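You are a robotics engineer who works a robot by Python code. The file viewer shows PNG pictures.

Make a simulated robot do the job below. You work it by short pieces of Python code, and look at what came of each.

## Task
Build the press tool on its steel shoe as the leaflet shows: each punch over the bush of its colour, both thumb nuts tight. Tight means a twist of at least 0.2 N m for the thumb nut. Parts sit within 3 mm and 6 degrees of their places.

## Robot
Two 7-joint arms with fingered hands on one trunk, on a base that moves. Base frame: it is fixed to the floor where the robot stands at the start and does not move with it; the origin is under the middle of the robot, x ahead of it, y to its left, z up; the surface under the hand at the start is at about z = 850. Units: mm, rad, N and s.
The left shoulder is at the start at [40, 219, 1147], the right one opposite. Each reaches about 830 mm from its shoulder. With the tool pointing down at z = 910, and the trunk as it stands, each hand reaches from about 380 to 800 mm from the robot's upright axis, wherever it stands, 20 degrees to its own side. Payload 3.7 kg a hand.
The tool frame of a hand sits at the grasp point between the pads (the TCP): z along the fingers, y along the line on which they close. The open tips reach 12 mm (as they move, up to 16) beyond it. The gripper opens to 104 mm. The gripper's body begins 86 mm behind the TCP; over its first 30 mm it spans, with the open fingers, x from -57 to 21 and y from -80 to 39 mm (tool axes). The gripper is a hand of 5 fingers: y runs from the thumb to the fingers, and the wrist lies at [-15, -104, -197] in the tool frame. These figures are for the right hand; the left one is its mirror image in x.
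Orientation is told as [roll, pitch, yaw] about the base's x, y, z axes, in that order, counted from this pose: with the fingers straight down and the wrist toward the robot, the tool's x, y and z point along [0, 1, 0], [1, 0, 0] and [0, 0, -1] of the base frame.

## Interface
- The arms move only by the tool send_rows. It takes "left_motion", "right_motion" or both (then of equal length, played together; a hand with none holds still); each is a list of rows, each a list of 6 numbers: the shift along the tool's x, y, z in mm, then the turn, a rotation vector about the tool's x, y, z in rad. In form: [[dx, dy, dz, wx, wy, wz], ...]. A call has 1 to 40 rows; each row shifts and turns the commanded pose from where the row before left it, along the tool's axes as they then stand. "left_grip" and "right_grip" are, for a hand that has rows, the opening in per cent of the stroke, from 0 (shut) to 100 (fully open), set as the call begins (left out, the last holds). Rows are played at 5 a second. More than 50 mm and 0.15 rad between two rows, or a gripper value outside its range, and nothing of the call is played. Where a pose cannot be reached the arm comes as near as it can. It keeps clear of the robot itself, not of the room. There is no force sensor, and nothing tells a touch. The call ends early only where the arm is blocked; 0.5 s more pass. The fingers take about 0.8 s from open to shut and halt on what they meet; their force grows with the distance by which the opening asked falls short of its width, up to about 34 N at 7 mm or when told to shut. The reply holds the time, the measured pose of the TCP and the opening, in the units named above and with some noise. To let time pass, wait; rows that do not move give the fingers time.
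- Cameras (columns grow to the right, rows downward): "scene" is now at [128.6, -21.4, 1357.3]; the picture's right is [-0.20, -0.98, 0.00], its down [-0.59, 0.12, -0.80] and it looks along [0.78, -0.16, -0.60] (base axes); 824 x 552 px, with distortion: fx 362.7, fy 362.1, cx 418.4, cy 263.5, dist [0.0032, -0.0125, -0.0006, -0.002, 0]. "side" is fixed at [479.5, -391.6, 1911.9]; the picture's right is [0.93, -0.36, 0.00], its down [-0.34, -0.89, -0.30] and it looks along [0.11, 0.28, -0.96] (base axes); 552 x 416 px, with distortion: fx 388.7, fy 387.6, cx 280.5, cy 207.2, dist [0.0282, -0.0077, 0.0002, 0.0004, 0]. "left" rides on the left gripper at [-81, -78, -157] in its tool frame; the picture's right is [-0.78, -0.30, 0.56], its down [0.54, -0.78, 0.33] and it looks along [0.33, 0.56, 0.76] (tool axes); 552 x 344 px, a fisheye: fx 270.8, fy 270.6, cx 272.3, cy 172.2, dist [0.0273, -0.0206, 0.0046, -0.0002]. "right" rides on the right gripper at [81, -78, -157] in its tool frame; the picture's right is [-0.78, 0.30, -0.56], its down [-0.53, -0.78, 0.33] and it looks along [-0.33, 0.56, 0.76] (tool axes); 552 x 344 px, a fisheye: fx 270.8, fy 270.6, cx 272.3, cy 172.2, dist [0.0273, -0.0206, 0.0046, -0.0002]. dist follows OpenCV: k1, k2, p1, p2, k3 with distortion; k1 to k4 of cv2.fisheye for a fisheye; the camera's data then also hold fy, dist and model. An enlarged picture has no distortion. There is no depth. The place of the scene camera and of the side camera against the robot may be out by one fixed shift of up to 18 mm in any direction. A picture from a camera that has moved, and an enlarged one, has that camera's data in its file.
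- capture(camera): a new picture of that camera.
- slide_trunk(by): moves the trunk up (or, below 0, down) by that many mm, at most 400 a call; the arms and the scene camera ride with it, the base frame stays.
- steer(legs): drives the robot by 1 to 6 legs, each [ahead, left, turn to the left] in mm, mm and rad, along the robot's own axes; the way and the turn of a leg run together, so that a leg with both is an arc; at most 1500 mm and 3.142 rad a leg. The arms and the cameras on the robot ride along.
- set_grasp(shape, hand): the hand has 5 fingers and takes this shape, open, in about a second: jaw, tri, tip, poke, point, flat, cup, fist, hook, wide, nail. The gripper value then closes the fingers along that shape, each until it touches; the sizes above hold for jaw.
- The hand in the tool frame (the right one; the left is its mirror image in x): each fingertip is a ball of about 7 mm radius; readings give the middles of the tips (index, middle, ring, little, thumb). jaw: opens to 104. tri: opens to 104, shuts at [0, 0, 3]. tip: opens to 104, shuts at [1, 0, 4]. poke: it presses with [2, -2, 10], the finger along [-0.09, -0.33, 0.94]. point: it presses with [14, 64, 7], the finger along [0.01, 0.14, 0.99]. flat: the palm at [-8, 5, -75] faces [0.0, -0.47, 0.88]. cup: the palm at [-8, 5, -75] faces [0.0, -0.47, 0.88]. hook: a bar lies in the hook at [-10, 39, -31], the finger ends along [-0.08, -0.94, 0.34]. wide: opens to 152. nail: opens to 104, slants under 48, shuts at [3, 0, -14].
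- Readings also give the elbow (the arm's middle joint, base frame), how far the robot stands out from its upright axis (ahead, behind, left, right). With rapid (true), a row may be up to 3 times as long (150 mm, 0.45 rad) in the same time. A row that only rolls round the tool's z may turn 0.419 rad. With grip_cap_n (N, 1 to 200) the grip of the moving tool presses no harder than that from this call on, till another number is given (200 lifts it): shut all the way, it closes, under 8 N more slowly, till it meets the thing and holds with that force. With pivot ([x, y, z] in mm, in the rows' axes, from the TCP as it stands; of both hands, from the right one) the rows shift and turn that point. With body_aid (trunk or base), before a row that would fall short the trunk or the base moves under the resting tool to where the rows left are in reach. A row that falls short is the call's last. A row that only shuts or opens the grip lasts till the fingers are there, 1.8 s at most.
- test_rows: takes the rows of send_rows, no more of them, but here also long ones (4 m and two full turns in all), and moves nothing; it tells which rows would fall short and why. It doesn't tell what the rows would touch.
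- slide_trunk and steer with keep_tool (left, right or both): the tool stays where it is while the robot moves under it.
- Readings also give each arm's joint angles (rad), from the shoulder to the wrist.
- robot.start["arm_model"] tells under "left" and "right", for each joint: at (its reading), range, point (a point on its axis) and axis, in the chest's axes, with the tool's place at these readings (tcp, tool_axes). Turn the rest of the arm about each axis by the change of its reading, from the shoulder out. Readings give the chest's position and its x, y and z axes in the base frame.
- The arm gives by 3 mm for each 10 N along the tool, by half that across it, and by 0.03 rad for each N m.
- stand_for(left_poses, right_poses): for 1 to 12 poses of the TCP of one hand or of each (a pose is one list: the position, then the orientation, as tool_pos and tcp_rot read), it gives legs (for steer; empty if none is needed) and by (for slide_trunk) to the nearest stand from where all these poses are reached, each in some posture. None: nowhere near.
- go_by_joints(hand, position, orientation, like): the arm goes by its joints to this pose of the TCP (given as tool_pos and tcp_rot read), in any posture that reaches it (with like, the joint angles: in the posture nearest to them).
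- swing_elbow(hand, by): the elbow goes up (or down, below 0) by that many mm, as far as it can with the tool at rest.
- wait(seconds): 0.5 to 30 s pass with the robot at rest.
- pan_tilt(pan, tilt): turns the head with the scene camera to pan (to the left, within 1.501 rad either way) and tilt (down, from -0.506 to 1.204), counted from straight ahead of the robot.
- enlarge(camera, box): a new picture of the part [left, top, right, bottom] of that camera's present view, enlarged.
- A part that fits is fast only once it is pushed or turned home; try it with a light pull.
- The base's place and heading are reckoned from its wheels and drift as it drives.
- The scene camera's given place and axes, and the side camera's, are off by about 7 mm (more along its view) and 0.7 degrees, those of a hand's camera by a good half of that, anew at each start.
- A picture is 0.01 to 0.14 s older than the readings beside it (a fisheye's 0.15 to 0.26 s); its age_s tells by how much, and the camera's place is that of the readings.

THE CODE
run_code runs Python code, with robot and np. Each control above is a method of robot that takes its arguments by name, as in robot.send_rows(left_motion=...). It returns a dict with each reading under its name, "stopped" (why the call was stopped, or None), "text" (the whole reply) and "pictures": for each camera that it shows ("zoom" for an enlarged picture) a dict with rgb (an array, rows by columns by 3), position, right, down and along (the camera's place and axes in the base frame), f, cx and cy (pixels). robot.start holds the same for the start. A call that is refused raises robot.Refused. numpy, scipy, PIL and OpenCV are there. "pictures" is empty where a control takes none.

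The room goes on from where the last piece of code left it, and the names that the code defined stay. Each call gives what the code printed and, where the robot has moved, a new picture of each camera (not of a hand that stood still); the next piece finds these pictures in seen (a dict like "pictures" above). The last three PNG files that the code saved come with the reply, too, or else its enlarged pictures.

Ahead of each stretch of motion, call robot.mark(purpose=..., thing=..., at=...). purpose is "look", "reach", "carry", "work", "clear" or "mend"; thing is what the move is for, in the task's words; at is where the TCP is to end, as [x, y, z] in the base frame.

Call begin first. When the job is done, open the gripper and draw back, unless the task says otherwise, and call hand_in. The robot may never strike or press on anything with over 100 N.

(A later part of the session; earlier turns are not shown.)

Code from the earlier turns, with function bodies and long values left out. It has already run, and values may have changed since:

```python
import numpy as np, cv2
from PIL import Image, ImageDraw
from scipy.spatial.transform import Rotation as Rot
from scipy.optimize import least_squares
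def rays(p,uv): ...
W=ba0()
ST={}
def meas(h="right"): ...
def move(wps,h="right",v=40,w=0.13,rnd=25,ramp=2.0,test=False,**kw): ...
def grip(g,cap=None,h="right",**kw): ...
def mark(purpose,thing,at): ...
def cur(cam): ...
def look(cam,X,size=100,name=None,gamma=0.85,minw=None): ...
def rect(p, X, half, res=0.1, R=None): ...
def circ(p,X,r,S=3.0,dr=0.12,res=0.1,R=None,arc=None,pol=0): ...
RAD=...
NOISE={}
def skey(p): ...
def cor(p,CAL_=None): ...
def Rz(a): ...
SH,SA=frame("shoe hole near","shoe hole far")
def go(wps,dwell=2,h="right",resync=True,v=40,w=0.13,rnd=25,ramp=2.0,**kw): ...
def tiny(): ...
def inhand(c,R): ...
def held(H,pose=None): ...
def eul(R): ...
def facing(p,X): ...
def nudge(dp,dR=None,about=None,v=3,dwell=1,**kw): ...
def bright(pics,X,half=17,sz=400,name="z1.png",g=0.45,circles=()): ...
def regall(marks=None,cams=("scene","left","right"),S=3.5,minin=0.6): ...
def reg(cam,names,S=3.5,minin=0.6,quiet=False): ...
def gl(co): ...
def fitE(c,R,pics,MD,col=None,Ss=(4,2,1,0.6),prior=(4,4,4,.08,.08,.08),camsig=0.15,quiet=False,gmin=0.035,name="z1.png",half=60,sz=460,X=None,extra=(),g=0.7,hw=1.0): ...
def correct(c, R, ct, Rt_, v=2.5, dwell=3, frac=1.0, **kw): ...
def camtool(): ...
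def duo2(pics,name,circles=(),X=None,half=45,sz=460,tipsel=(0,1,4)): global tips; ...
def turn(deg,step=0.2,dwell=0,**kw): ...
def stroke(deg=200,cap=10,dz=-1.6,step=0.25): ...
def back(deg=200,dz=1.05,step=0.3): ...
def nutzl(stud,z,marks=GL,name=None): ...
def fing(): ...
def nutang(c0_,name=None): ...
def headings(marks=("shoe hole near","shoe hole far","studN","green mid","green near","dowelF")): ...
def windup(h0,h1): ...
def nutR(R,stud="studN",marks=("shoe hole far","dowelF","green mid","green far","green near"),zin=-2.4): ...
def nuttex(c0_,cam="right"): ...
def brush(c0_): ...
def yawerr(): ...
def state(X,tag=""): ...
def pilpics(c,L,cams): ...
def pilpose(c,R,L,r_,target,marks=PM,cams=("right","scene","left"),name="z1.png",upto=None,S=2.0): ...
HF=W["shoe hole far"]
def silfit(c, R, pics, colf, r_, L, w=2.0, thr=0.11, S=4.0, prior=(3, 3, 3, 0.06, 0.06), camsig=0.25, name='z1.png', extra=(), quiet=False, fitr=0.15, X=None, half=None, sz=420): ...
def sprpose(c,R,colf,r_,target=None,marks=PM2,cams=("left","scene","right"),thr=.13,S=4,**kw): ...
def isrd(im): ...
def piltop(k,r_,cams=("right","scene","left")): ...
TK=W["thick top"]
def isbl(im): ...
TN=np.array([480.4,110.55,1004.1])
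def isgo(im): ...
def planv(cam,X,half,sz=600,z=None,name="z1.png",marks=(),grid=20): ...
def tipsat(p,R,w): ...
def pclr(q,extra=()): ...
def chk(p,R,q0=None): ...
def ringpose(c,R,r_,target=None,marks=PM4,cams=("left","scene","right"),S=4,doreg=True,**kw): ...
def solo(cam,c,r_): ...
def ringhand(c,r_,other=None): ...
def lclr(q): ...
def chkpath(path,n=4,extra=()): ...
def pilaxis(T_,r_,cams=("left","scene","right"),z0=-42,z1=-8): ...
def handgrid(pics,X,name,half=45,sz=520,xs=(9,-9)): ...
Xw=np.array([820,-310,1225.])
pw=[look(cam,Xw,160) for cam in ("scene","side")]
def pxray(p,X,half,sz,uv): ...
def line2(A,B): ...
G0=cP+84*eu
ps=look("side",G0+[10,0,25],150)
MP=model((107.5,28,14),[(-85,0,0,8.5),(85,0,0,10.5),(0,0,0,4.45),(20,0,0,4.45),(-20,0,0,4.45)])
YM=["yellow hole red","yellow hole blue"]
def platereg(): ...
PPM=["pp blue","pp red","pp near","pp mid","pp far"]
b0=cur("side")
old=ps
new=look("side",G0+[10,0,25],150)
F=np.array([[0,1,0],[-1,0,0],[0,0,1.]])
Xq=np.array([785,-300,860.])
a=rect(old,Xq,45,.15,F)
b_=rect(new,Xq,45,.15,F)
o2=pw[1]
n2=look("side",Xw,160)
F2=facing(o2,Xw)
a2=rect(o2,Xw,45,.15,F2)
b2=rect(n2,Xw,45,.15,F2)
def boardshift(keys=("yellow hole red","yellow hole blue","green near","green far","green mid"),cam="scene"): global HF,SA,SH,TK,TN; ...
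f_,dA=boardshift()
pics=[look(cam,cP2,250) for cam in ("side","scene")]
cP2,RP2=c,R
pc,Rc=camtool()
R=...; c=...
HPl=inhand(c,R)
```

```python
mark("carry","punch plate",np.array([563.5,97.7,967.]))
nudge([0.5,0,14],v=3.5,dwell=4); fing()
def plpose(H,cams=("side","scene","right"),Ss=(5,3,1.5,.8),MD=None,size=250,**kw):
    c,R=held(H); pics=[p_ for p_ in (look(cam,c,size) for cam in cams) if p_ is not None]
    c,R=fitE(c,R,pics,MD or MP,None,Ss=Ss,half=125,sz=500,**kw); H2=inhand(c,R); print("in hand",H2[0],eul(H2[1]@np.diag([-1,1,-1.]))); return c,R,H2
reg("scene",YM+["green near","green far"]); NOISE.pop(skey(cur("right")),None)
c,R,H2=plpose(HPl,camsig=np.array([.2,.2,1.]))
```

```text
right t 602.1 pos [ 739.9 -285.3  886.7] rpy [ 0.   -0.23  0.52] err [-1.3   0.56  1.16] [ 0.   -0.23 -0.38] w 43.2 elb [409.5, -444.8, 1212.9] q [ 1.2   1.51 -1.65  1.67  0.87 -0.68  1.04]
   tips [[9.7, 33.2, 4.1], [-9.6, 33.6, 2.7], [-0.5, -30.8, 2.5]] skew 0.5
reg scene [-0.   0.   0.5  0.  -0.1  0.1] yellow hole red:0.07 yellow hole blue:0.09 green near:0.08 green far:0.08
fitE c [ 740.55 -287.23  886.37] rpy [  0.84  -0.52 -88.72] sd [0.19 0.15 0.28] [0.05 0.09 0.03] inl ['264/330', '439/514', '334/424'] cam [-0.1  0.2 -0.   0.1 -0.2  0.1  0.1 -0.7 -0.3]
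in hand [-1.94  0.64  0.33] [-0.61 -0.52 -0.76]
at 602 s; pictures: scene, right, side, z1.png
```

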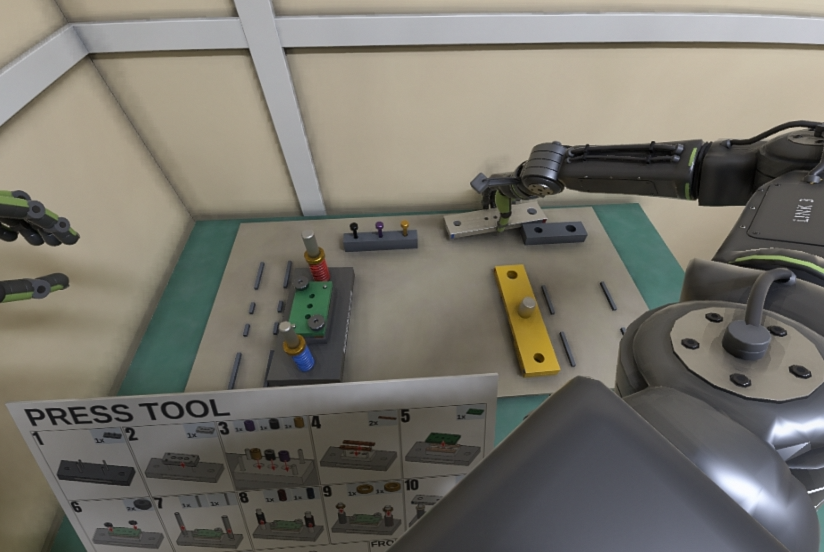

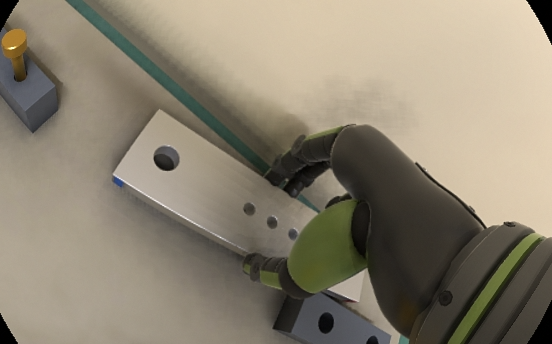

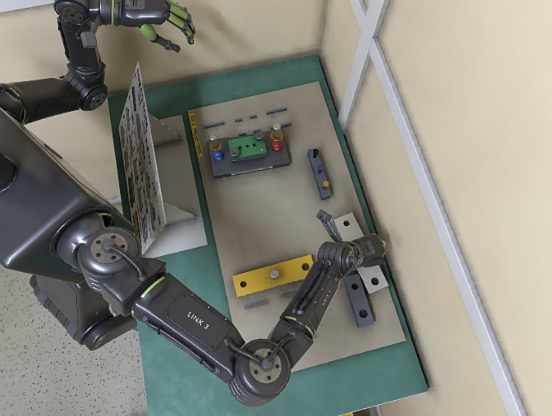

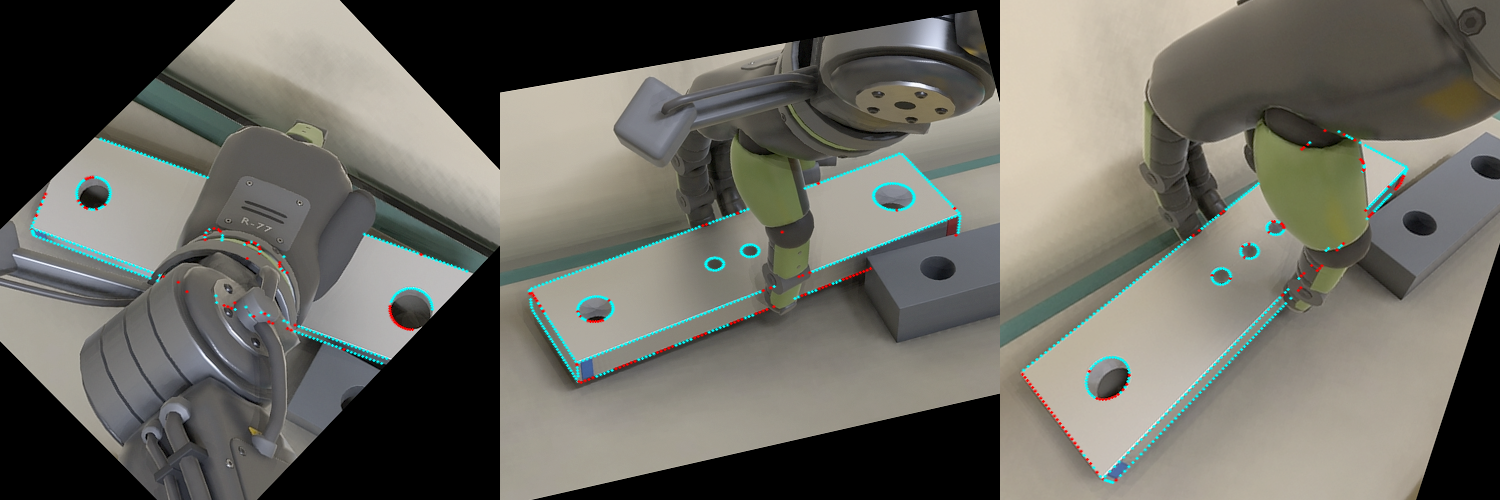

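```python
def plcam(c,R,xs=(-85,85,-20,0,20),keys=None):
    keys=keys or PPM
    for k,x_ in zip(keys,xs): W[k]=c+R@[x_,0,0]
    reg("right",keys); pc,Rc=camtool(); print("  plate in hand (cam)",Rc.T@(c-pc),eul(Rc.T@R@np.diag([-1,1,-1.])))
plcam(c,R); HPl=H2
CT=(TK+TN)/2; aT=np.arctan2(*(TK-TN)[[1,0]]); print(CT,np.degrees(aT),np.linalg.norm(TK-TN))
def tfor(H,c,R): 
    Rt=R@H[1].T; return c-Rt@H[0],Rt
def pl(x,y,z,yaw): return tfor(HPl,np.array([x,y,z],float),Rz(np.radians(yaw)))
path=[pl(738,-287,925,-88.7),pl(665,-230,985,-68),pl(590,-60,1045,-25),tfor(HPl,CT+[0,0,14+30],Rz(aT)),tfor(HPl,CT+[0,0,14+12],Rz(aT))]
chkpath(path+[tfor(HPl,CT+[0,0,-36],Rz(aT))],n=5); move(path,test=True,v=22)
```

```text
reg right [ 0.2  0.3  0.4  0.   0.1 -0.4] pp blue:0.01 pp near:0.02 pp mid:0.01 pp far:0.02
  plate in hand (cam) [-1.58  0.07 -2.02] [-0.61 -0.5  -0.75]
[ 563.72   97.77 1004.05] -10.166955943345721 169.4852795967839
[ 737. -285.  925.] leaflet,wall,thin,thick,..,left,ik [108. -31. 331. 253. 328.  -0.] [ 1.24  1.54 -1.61  1.7   0.98 -0.75  0.94]
[ 664. -228.  985.] leaflet,wall,thin,thick,..,left,ik [108. -13. 301. 260. 328.  -0.] [ 1.31  1.71 -1.52  2.03  1.17 -0.8   0.59]
[ 588.  -60. 1045.] leaflet,wall,thin,thick,..,left,ik [108.  75. 160.  67. 275.  -0.] [ 1.43  1.42 -1.39  2.16  1.52 -0.98  0.11]
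[ 562.   98. 1048.] leaflet,wall,thin,thick,..,left,ik [ 98. 185.  85.  24. 125.  -0.] [ 1.47  0.91 -1.42  1.99  1.44 -1.04  0.19]
[ 562.   98. 1030.] leaflet,wall,thin,thick,..,left,ik [ 97. 193.  79.  56. 127.  -0.] [ 1.44  0.91 -1.43  1.99  1.4  -1.01  0.19]
[562.  98. 968.] leaflet,wall,thin,thick,..,left,ik [ 94. 194.  60.  34. 140.  -0.] [ 1.32  0.9  -1.5   1.97  1.28 -0.89  0.19]
26 every row is in reach
right fingertips at the last pose, as now bent (base frame): [[560.0, 132.0, 1026.0], [578.0, 129.0, 1026.0], [586.0, 88.0, 1095.0], [598.0, 85.0, 1101.0], [557.0, 67.0, 1028.0]]
at 602 s; pictures: scene, side, 3456_zoom.png, 3457_zoom.png, 3458_zoom.png
```

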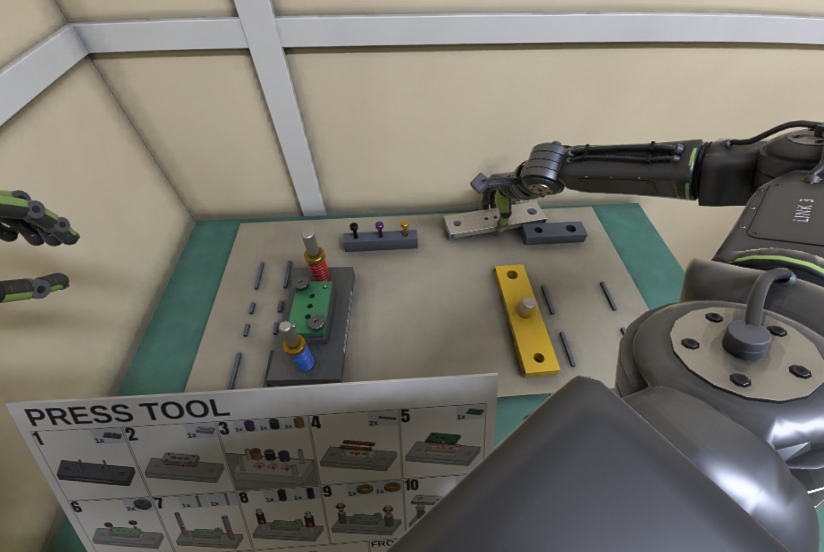

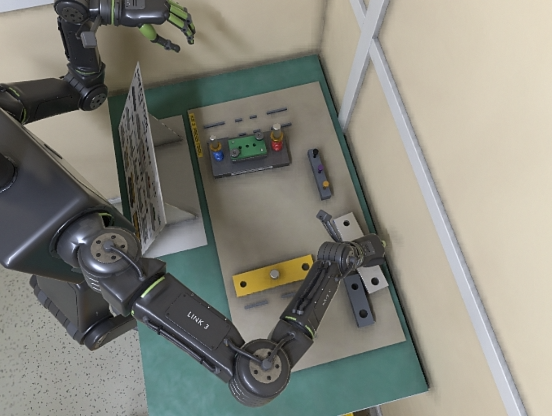

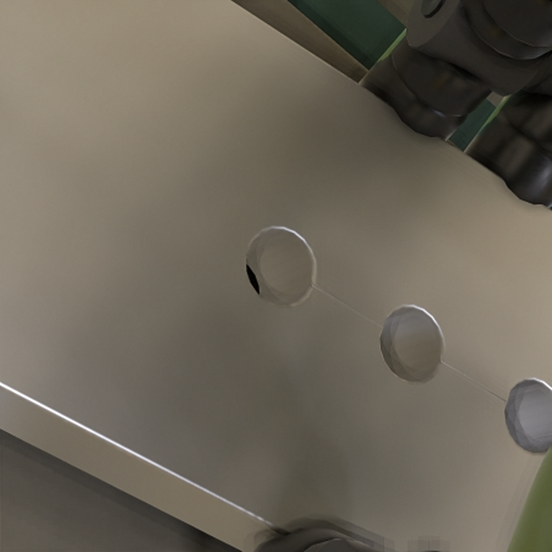

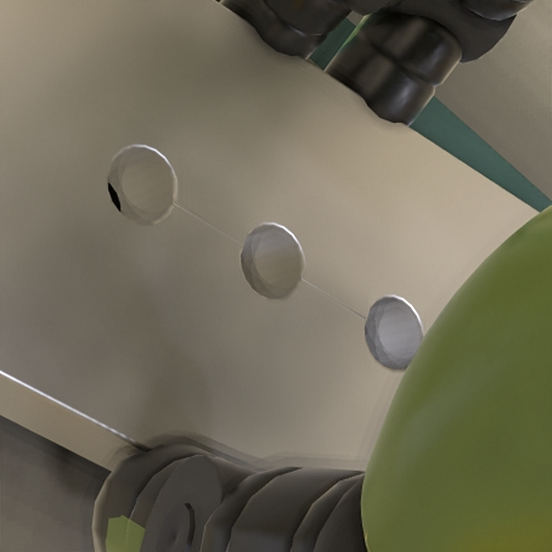

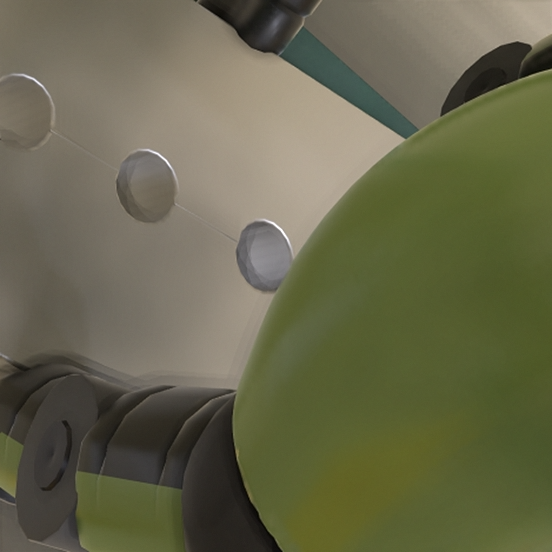

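```python
go(path,v=22,w=.09,rnd=22,ramp=3,dwell=4); fing()
PM5=['green mid','green near','green far','dowelN','dowelF']
regall(PM5+["thin top","thick top"])
c,R,H2=plpose(HPl,cams=("left","scene","right"),camsig=.4)
def plerr(c,R,t=14):
    a=c+R@[-85,0,-t]-TN; b=c+R@[85,0,-t]-TK; print("  near hole - pillar",a," far hole - pillar",b); return a,b
plerr(c,R)
```

```text
right t 608.4 pos [ 561.7   95.9 1032. ] rpy [ 0.52  0.4  79.18] err [-0.   -1.62  1.6 ] [ 0.21 -0.04  0.11] w 42.2 elb [531.3, -301.2, 1214.5] q [ 1.48  0.92 -1.45  2.    1.42 -1.    0.2 ]
   tips [[9.7, 33.2, 4.1], [-9.0, 32.9, 3.7], [0.8, -31.2, 3.1]] skew -0.4
reg scene [ 0.1  0.   0.1  0.4 -0.3 -1.4] green mid:0.06 green near:0.13 green far:0.04 dowelN:0.78 dowelF:0.94
reg left no marks
reg right no marks
fitE c [ 562.29   97.47 1031.52] rpy [ -0.17   0.34 -10.78] sd [0.26 0.24 0.27] [0.13 0.05 0.02] inl ['309/421', '260/300', '333/410'] cam [ 0.4 -0.2  0.4 -0.5 -0.4 -0.3  0.1  0.6 -0.1]
in hand [-0.29  1.66  0.46] [-0.23 -0.18 -0.04]
  near hole - pillar [-1.61  0.62 13.92]  far hole - pillar [-1.43 -1.26 13.02]
at 608 s; pictures: scene, right, side, z1.png
```

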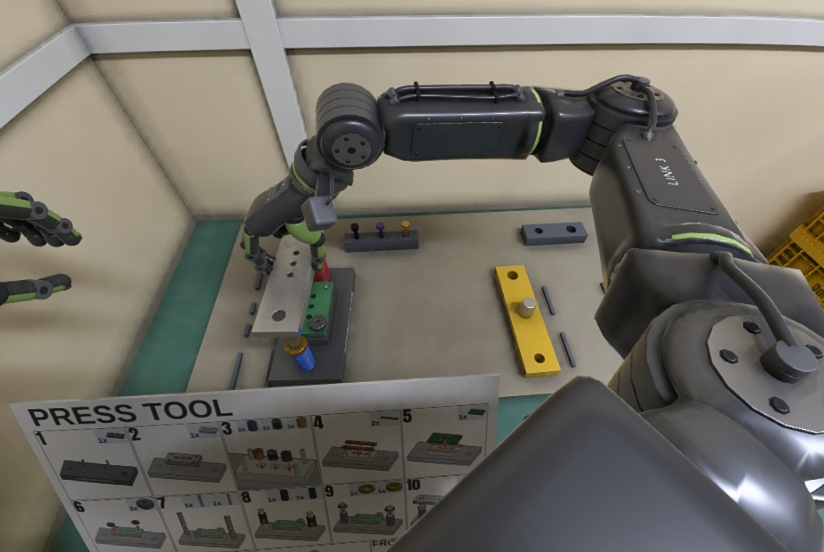

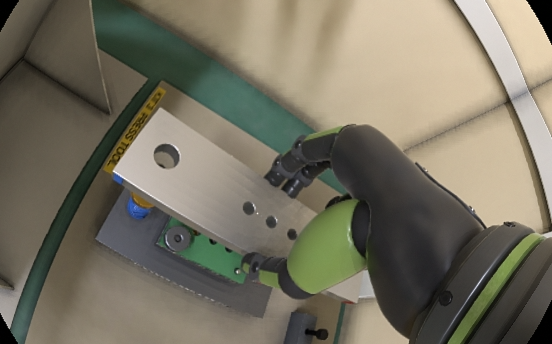

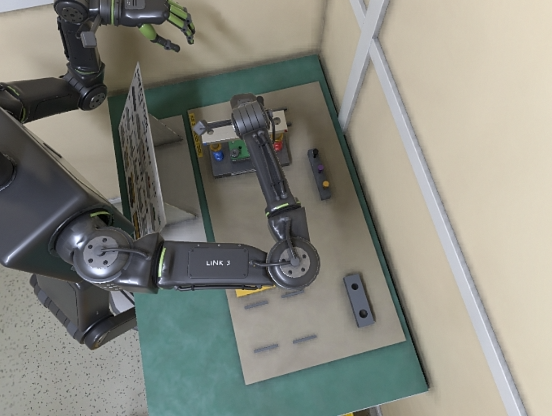

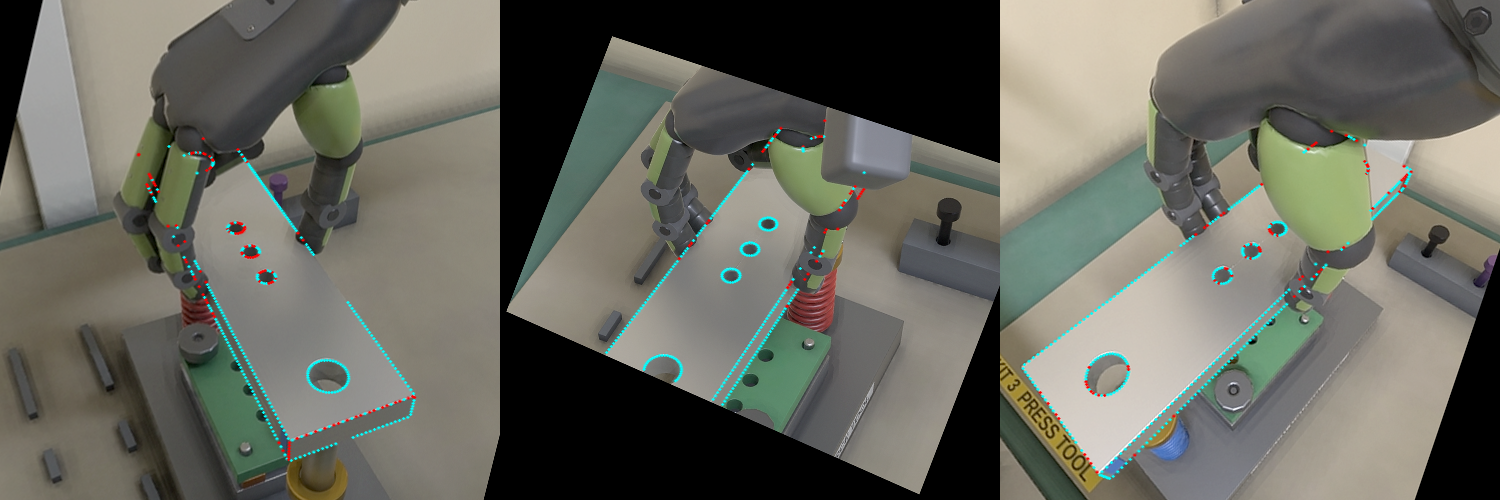

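```python
reg("scene",['green mid','green near','green far'])
out=[]
for cam,k in (("scene","nutN"),("right","nutN"),("left","nutF"),("left","dowelN"),("right","dowelF"),("scene","dowelF")):
    p=look(cam,W[k],40); 
    for r_ in ((3.2,3.6,4.0,4.4) if k[0]=="n" else (2.15,3.0)):
        m=circ(p,W[k],r_,S=3,dr=.06,res=.07); q=cor(p); v=rays(q,m["uv"])[0]; X=q["position"]+v*(W[k][2]-q["position"][2])/v[2]
        print(cam,k,r_,(X-W[k])[:2],round(m["inl"],2),m.get("r"))
    bright([p],W[k],half=9,sz=240,g=.7,name="t.png",circles=[(W[k],3.6 if k[0]=="n" else 2.15)]); out.append(np.array(Image.open("t.png")))
Image.fromarray(np.hstack(out)).save("z1.png"); tiny()
```

```text
reg scene [ 0.1  0.  -0.   0.1 -0.1 -0.5] green mid:0.02 green near:0.07 green far:0.07
scene nutN 3.2 [ 0.1  -0.35] 0.69 3.221044047289871
scene nutN 3.6 [-0.11 -0.42] 0.62 3.303569474096207
scene nutN 4.0 [ 0.14 -0.79] 0.6 3.6515732706442234
scene nutN 4.4 [ 0.49 -0.14] 0.42 4.083449300416506
right nutN 3.2 [-0.34 -1.45] 0.69 3.3381731020703658
right nutN 3.6 [-0.35 -1.45] 0.69 3.335215389397166
right nutN 4.0 [ 0.18 -1.06] 0.35 3.9679515153425466
right nutN 4.4 [ 0.03 -0.85] 0.39 3.9995054808528927
left nutF 3.2 [-1.62 -0.02] 0.42 3.246834475913346
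left nutF 3.6 [-1.57  0.01] 0.5 3.2904292937301665
left nutF 4.0 [-1.66 -0.71] 0.53 3.6237250978022564
left nutF 4.4 [-0.88 -0.58] 0.39 4.10586735575635
left dowelN 2.15 [-1.16 -0.12] 0.69 2.0106167007206124
left dowelN 3.0 [-1.9   0.41] 0.65 2.863675393147543
right dowelF 2.15 [-0.52 -1.13] 0.5 2.327744863800584
right dowelF 3.0 [-1.02 -1.65] 0.94 3.0112311693518317
scene dowelF 2.15 [-0.35 -1.  ] 0.5 2.457153327795158
scene dowelF 3.0 [-0.61 -0.42] 0.81 3.044468498568658
at 608 s; pictures: z1.png, t.png
```

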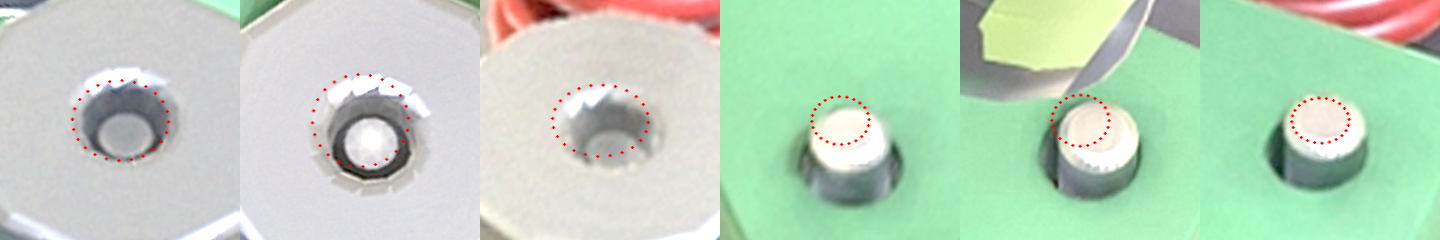

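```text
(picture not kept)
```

```python
GM=['green mid','green near','green far']
def plfull(H,MD=None,t=14,keys=None,xs=(-85,85,-20,0,20),Ss=(3,1.5,.8),zp=(-40,-14)):
    keys=keys or PPM
    reg("scene",GM+YM); NOISE.pop(skey(cur("left")),None); NOISE.pop(skey(cur("right")),None)
    c,R,H2=plpose(H,cams=("left","scene","right"),camsig=np.array([.9,.1,.8]),MD=MD,Ss=Ss)
    for k,x_ in zip(keys,xs): W[k]=c+R@[x_,0,0]
    reg("right",keys); reg("left",keys)
    pc,Rc=camtool(); print("  plate in hand (cam)",Rc.T@(c-pc))
    return c,R,H2
c,R,H2=plfull(HPl); a,b=plerr(c,R); XN=pilaxis(TN,8,cams=("left","scene"),z0=-45,z1=-20); print(XN-TN)
```

```text
reg scene [-0.1  0.2  0.3  0.2  0.1  0. ] green mid:0.01 green near:0.09 green far:0.09 yellow hole red:0.09 yellow hole blue:0.10
fitE c [ 562.88   97.85 1031.63] rpy [ -0.23   0.38 -10.79] sd [0.31 0.14 0.35] [0.13 0.05 0.02] inl ['308/427', '269/309', '342/410'] cam [ 1.   0.3  0.6 -0.  -0.  -0.   0.7  1.  -0. ]
in hand [-0.79  2.14  0.35] [-0.17 -0.14 -0.03]
reg right [ 0.3 -0.8  0.4  0.8  0.1 -0.8] pp blue:0.02 pp near:0.01 pp mid:0.02 pp far:0.03
reg left [-0.5 -0.4  0.7  0.9 -0.1  0.1] pp blue:0.02 pp near:0.00 pp mid:0.08 pp far:0.07
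  plate in hand (cam) [-1.09  0.1  -1.66]
  near hole - pillar [-1.03  1.   14.09]  far hole - pillar [-0.86 -0.91 13.07]
  pillar [ 480.19  112.77 1004.1 ]
[-0.12  0.04  0.  ]
at 608 s; pictures: z1.png
```

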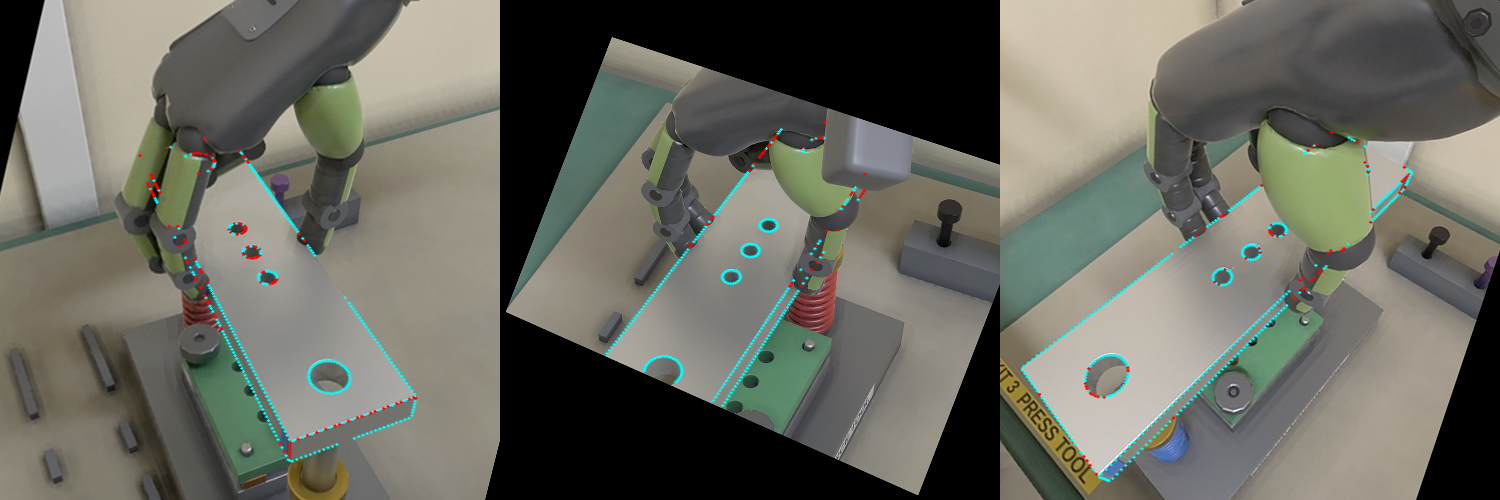

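```python
HPl=H2
ct=CT+[0,0,14+2.8]; ct[:2]-=0.3*(ct-c)[:2]
correct(c,R,ct,Rz(aT),v=3,dwell=3,frac=.9)
c,R,H2=plfull(HPl); a,b=plerr(c,R)
```

```text
right t 610.2 pos [ 560.9   96.4 1020. ] rpy [ 0.46  0.4  79.76] err [-1.41 -1.04  0.39] [0.06 0.28 0.13] w 41.6 elb [525.1, -300.4, 1206.3] q [ 1.45  0.92 -1.46  2.    1.41 -0.98  0.18]
reg scene [-0.1  0.   0.3  0.   0.1  0.4] yellow hole red:0.08 yellow hole blue:0.09 green far:0.02
fitE c [ 563.39   97.76 1020.91] rpy [-2.28  0.39 -7.99] sd [0.37 0.15 0.42] [0.2  0.09 0.05] inl ['139/261', '159/261', '176/297'] cam [-0.1  0.2  1.  -0.  -0.  -0.   1.6  0.9  0.6]
in hand [-2.21  1.77 -0.94] [ 1.89 -0.08 -2.26]
reg right [ 1.6 -0.8 -0.2 -0.9  1.5  8. ] pp blue:0.07 pp near:0.22 pp mid:0.05 pp far:0.27
reg left [-0.1  8.1  0.6 32.8  0.6  1. ] pp blue:0.04 pp far:0.07 pp near:0.02 pp mid:0.10
  plate in hand (cam) [-1.82  0.4  -1.08]
  near hole - pillar [-1.26 -3.7   3.4 ]  far hole - pillar [0.26 2.6  2.34]
at 610 s; pictures: scene, right, side, z1.png
```

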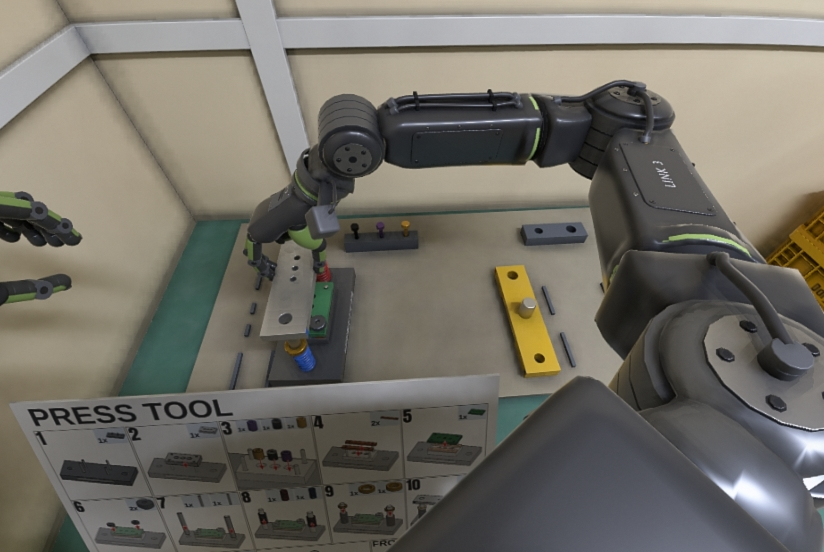

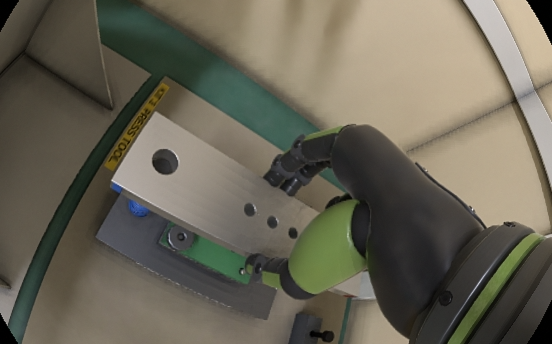

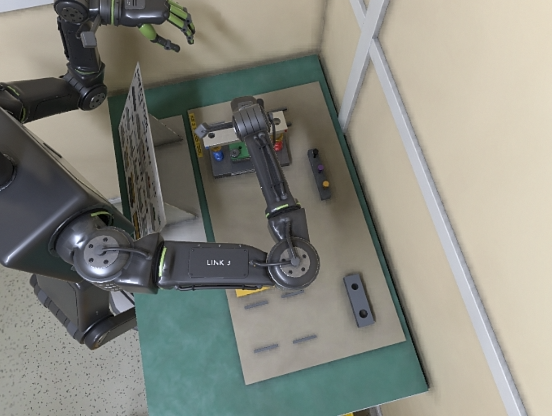

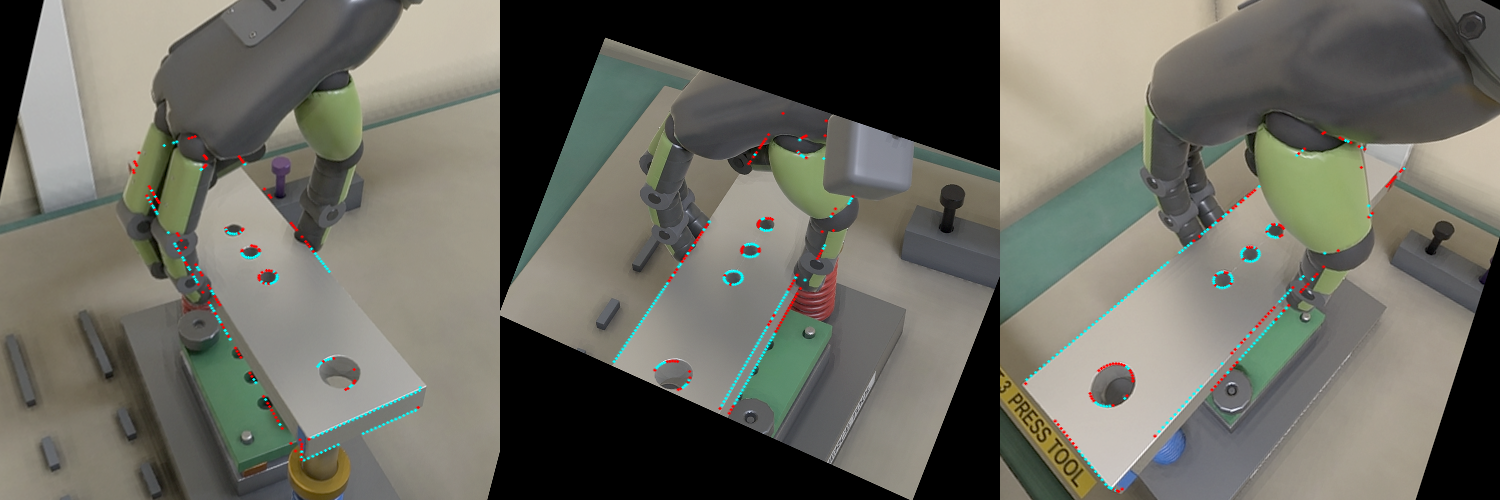

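```python
reg("scene",GM+YM); NOISE.pop(skey(cur("left")),None); NOISE.pop(skey(cur("right")),None)
c0,R0p=held(HPl)
pics=[look(cam,c0,270) for cam in ("left","scene","right","side")]
for pit in (2,4,6):
    Rg=R0p@Rot.from_rotvec([0,np.radians(pit),0]).as_matrix()
    c,R=fitE(c0,Rg,pics,MP,None,Ss=(5,3,1.5,.8),camsig=np.array([.9,.1,.8,.8]),half=125,sz=420,prior=(4,4,4,.1,.1,.1)); plerr(c,R)
```

```text
reg scene [-0.  -0.1  0.4  0.1  0.1  0.9] yellow hole red:0.05 yellow hole blue:0.05
fitE c [ 563.94   98.17 1020.39] rpy [-0.75  1.64 -6.84] sd [0.26 0.13 0.31] [0.11 0.04 0.02] inl ['301/421', '289/323', '288/379', '275/391'] cam [ 1.4  0.1  0.4 -0.1 -0.  -0.   2.   1.1  0.5  0.2  0.3 -0.2]
  near hole - pillar [-1.15 -4.57  4.73]  far hole - pillar [ 0.75  5.1  -0.04]
fitE c [ 563.92   98.16 1020.41] rpy [-0.77  1.65 -6.84] sd [0.26 0.13 0.31] [0.11 0.04 0.02] inl ['303/419', '290/326', '287/379', '275/396'] cam [ 1.4  0.1  0.5 -0.1 -0.  -0.   2.   1.1  0.5  0.2  0.3 -0.2]
  near hole - pillar [-1.17 -4.59  4.76]  far hole - pillar [ 0.73  5.09 -0.02]
fitE c [ 563.77   98.04 1020.57] rpy [-0.86  1.71 -6.92] sd [0.26 0.13 0.32] [0.12 0.05 0.03] inl ['297/412', '278/323', '271/349', '183/309'] cam [ 1.   0.3  1.2 -0.  -0.  -0.   2.1  1.2  0.4  0.1  0.5 -0.2]
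  near hole - pillar [-1.32 -4.62  5.02]  far hole - pillar [0.54 4.84 0.04]
at 610 s; pictures: z1.png
```

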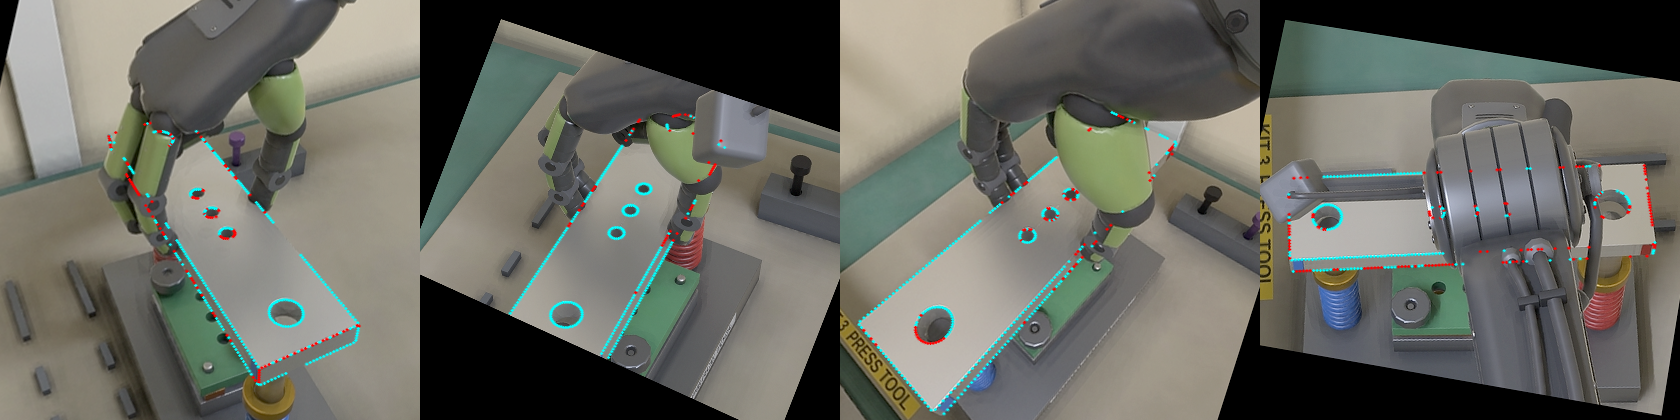

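```python
c,R=fitE(c,R,pics,MP,None,Ss=(1.5,.8),camsig=np.array([.9,.1,.8,.8]),half=125,sz=420,name=None); fing(); H2=inhand(c,R); print(H2[0],eul(H2[1]@np.diag([-1,1,-1.])))
for k,x_ in zip(PPM,(-85,85,-20,0,20)): W[k]=c+R@[x_,0,0]
reg("right",PPM); reg("left",PPM); pc,Rc=camtool(); print("  plate in hand (cam)",Rc.T@(c-pc))
for t_ in np.array(ST["right_fingertips"])[[0,1,4]]: print("tip in plate frame",R.T@(pc+Rc@t_-c))
duo2([look(cam,c,130) for cam in ("left","scene","right")],"z1.png",X=c,half=55,sz=520)
```

```text
fitE c [ 564.12   98.23 1020.17] rpy [-0.65  1.64 -6.84] sd [0.26 0.13 0.31] [0.11 0.04 0.02] inl ['294/425', '289/325', '273/332', '271/392'] cam [ 1.5  0.2  0.3 -0.1 -0.  -0.   1.7  1.1  0.6  0.4  0.3 -0.2]
   tips [[9.7, 33.2, 4.1], [-7.0, 33.7, 4.5], [-2.6, -29.6, 2.4]] skew 3.6
[-2.85  2.37 -0.21] [ 0.28  1.15 -3.42]
reg right [ 1.7 -0.4  1.   0.5  0.6 -0.4] pp blue:0.01 pp near:0.01 pp mid:0.00 pp far:0.02
reg left [-0.6 -0.5  0.9  1.2 -0.3  0.1] pp blue:0.03 pp far:0.05 pp near:0.04 pp mid:0.08
  plate in hand (cam) [-1.77  0.32 -1.26]
tip in plate frame [-9.39 33.53 -5.38]
tip in plate frame [ 7.31 33.04 -5.44]
tip in plate frame [ -0.87 -29.9   -3.84]
at 610 s; pictures: z1.png
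```

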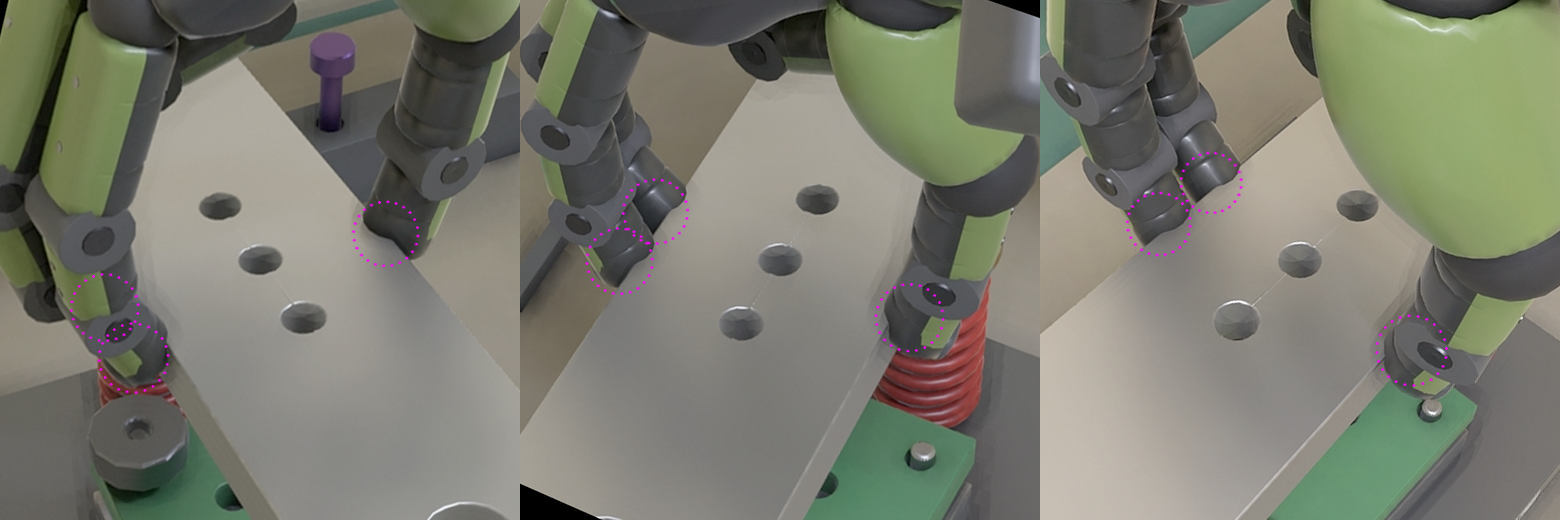

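```python
mark("mend","punch plate",meas()[0]+[0,0,3.5])
HPl=H2
nudge([0,0,3.5],v=2,dwell=3,grip=0,cap=20); fing()
c,R,H2=plfull(HPl,Ss=(6,4,2,1.2,.8)); a,b=plerr(c,R); pc,Rc=camtool()
for t_ in np.array(ST["right_fingertips"])[[0,1,4]]: print("tip in plate frame",R.T@(pc+Rc@t_-c))
```

```text
right t 611.5 pos [ 562.    97.9 1021.8] rpy [ 0.46  0.4  79.76] err [-0.31  0.46 -1.31] [0.06 0.28 0.13] w 45.1 elb [527.3, -298.1, 1204.9] q [ 1.46  0.92 -1.46  2.    1.41 -0.99  0.18]
   tips [[8.6, 32.9, 4.6], [-6.9, 33.0, 4.3], [-0.5, -32.1, 3.1]] skew 1.2
reg scene [-0.2  0.1  0.2  0.1  0.2 -0.1] green mid:0.09 green far:0.05 yellow hole red:0.10 yellow hole blue:0.12 green near:0.27
fitE c [ 563.23   98.92 1022.64] rpy [ -0.5    1.95 -10.26] sd [0.32 0.14 0.37] [0.13 0.05 0.02] inl ['311/420', '250/305', '336/419'] cam [ 1.2  0.3  0.5 -0.  -0.  -0.   2.3  1.6  1.7]
in hand [-1.02  1.21 -0.85] [0.09 1.49 0.  ]
reg right [ 2.6 -1.2  0.2  0.8  0.9 -1.2] pp blue:0.03 pp near:0.04 pp mid:0.00 pp far:0.04
reg left [-0.6 -0.5  0.7  0.9 -0.4 -0. ] pp blue:0.02 pp far:0.03 pp near:0.02 pp mid:0.04
  plate in hand (cam) [-0.86 -0.54 -1.32]
  near hole - pillar [-1.16  1.28  7.44]  far hole - pillar [-0.8   0.94  1.75]
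tip in plate frame [-9.34 33.44 -6.1 ]
tip in plate frame [ 6.15 33.56 -5.38]
tip in plate frame [ -0.21 -31.55  -4.51]
at 612 s; pictures: scene, right, side, z1.png
```

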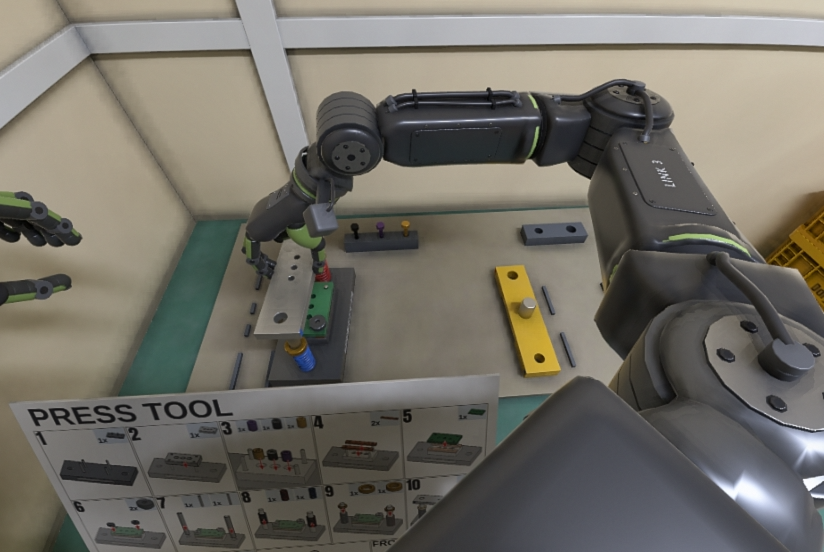

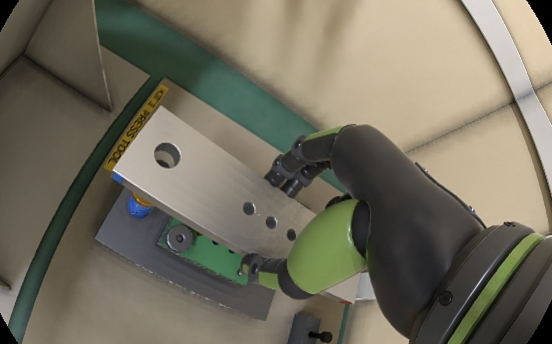

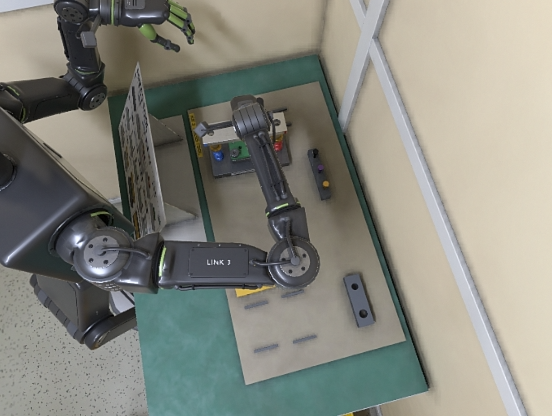

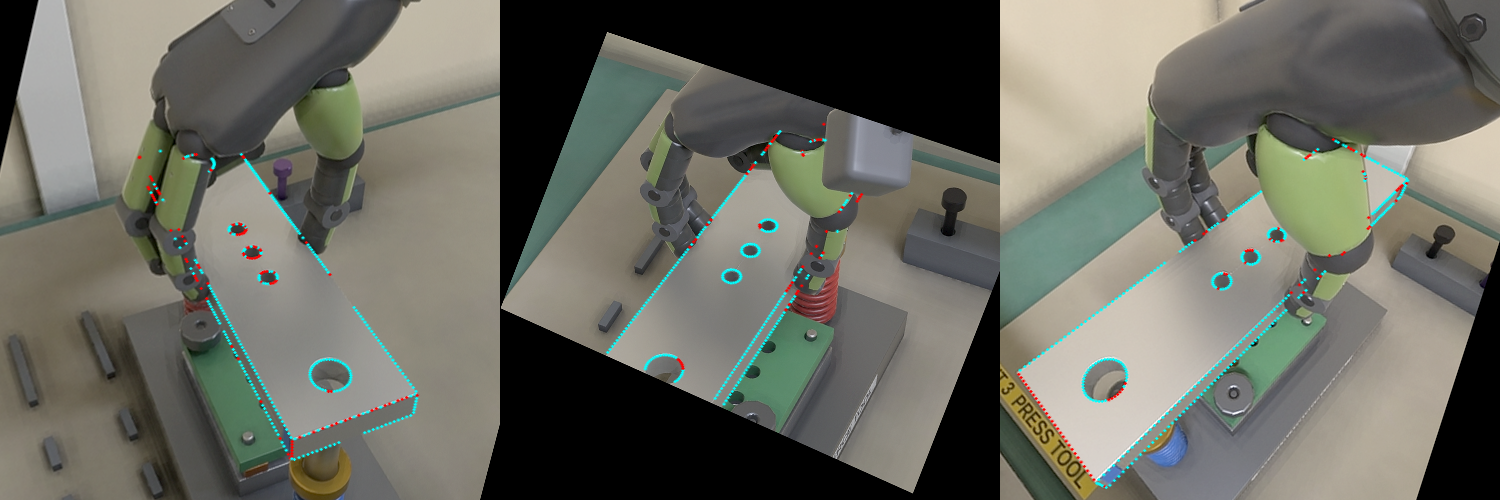

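```python
mark("carry","punch plate",np.array([563.5,97.7,967.]))
HPl=H2
ct=CT+[0,0,14+2.8]; ct[:2]-=0.2*(ct-c)[:2]
correct(c,R,ct,Rz(aT),v=2.5,dwell=3,frac=.85); fing()
c,R,H2=plfull(HPl,Ss=(5,3,1.5,.8)); a,b=plerr(c,R); XN=pilaxis(TN,8,cams=("left","scene"),z0=-45,z1=-25); print(XN-TN)
```

```text
right t 612.6 pos [ 562.8   95.4 1020. ] rpy [-1.15  0.   79.7 ] err [ 0.07 -1.13 -1.29] [0.04 0.34 0.  ] w 45.1 elb [526.7, -304.8, 1208.1] q [ 1.45  0.92 -1.46  2.02  1.37 -0.98  0.2 ]
   tips [[8.6, 32.9, 4.6], [-6.9, 33.0, 4.3], [-0.5, -32.1, 3.1]] skew 1.2
reg scene [-0.2  0.1  0.2  0.1  0.2 -0.1] yellow hole red:0.10 yellow hole blue:0.13 green mid:0.09 green near:0.29 green far:0.06
fitE c [ 563.8    97.9  1021.49] rpy [-0.24  0.53 -9.84] sd [0.3  0.14 0.35] [0.13 0.05 0.02] inl ['313/415', '267/293', '347/411'] cam [ 1.1  0.6  0.3 -0.  -0.  -0.   1.7  0.8  0.4]
in hand [-0.57  2.64 -1.48] [ 0.23  1.68 -0.46]
reg right [ 1.3 -0.3  0.6  0.4  0.3 -0.3] pp blue:0.01 pp near:0.04 pp mid:0.01 pp far:0.04
reg left [-0.7 -0.1  0.7  1.3 -0.2  0.4] pp blue:0.04 pp near:0.04 pp mid:0.03 pp far:0.02
  plate in hand (cam) [-1.36 -0.18 -1.64]
  near hole - pillar [-0.39 -0.33  4.18]  far hole - pillar [0.27 0.53 2.7 ]
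  pillar [ 480.06  112.93 1004.1 ]
[-0.26  0.2  -0.  ]
at 613 s; pictures: scene, side, z1.png
```

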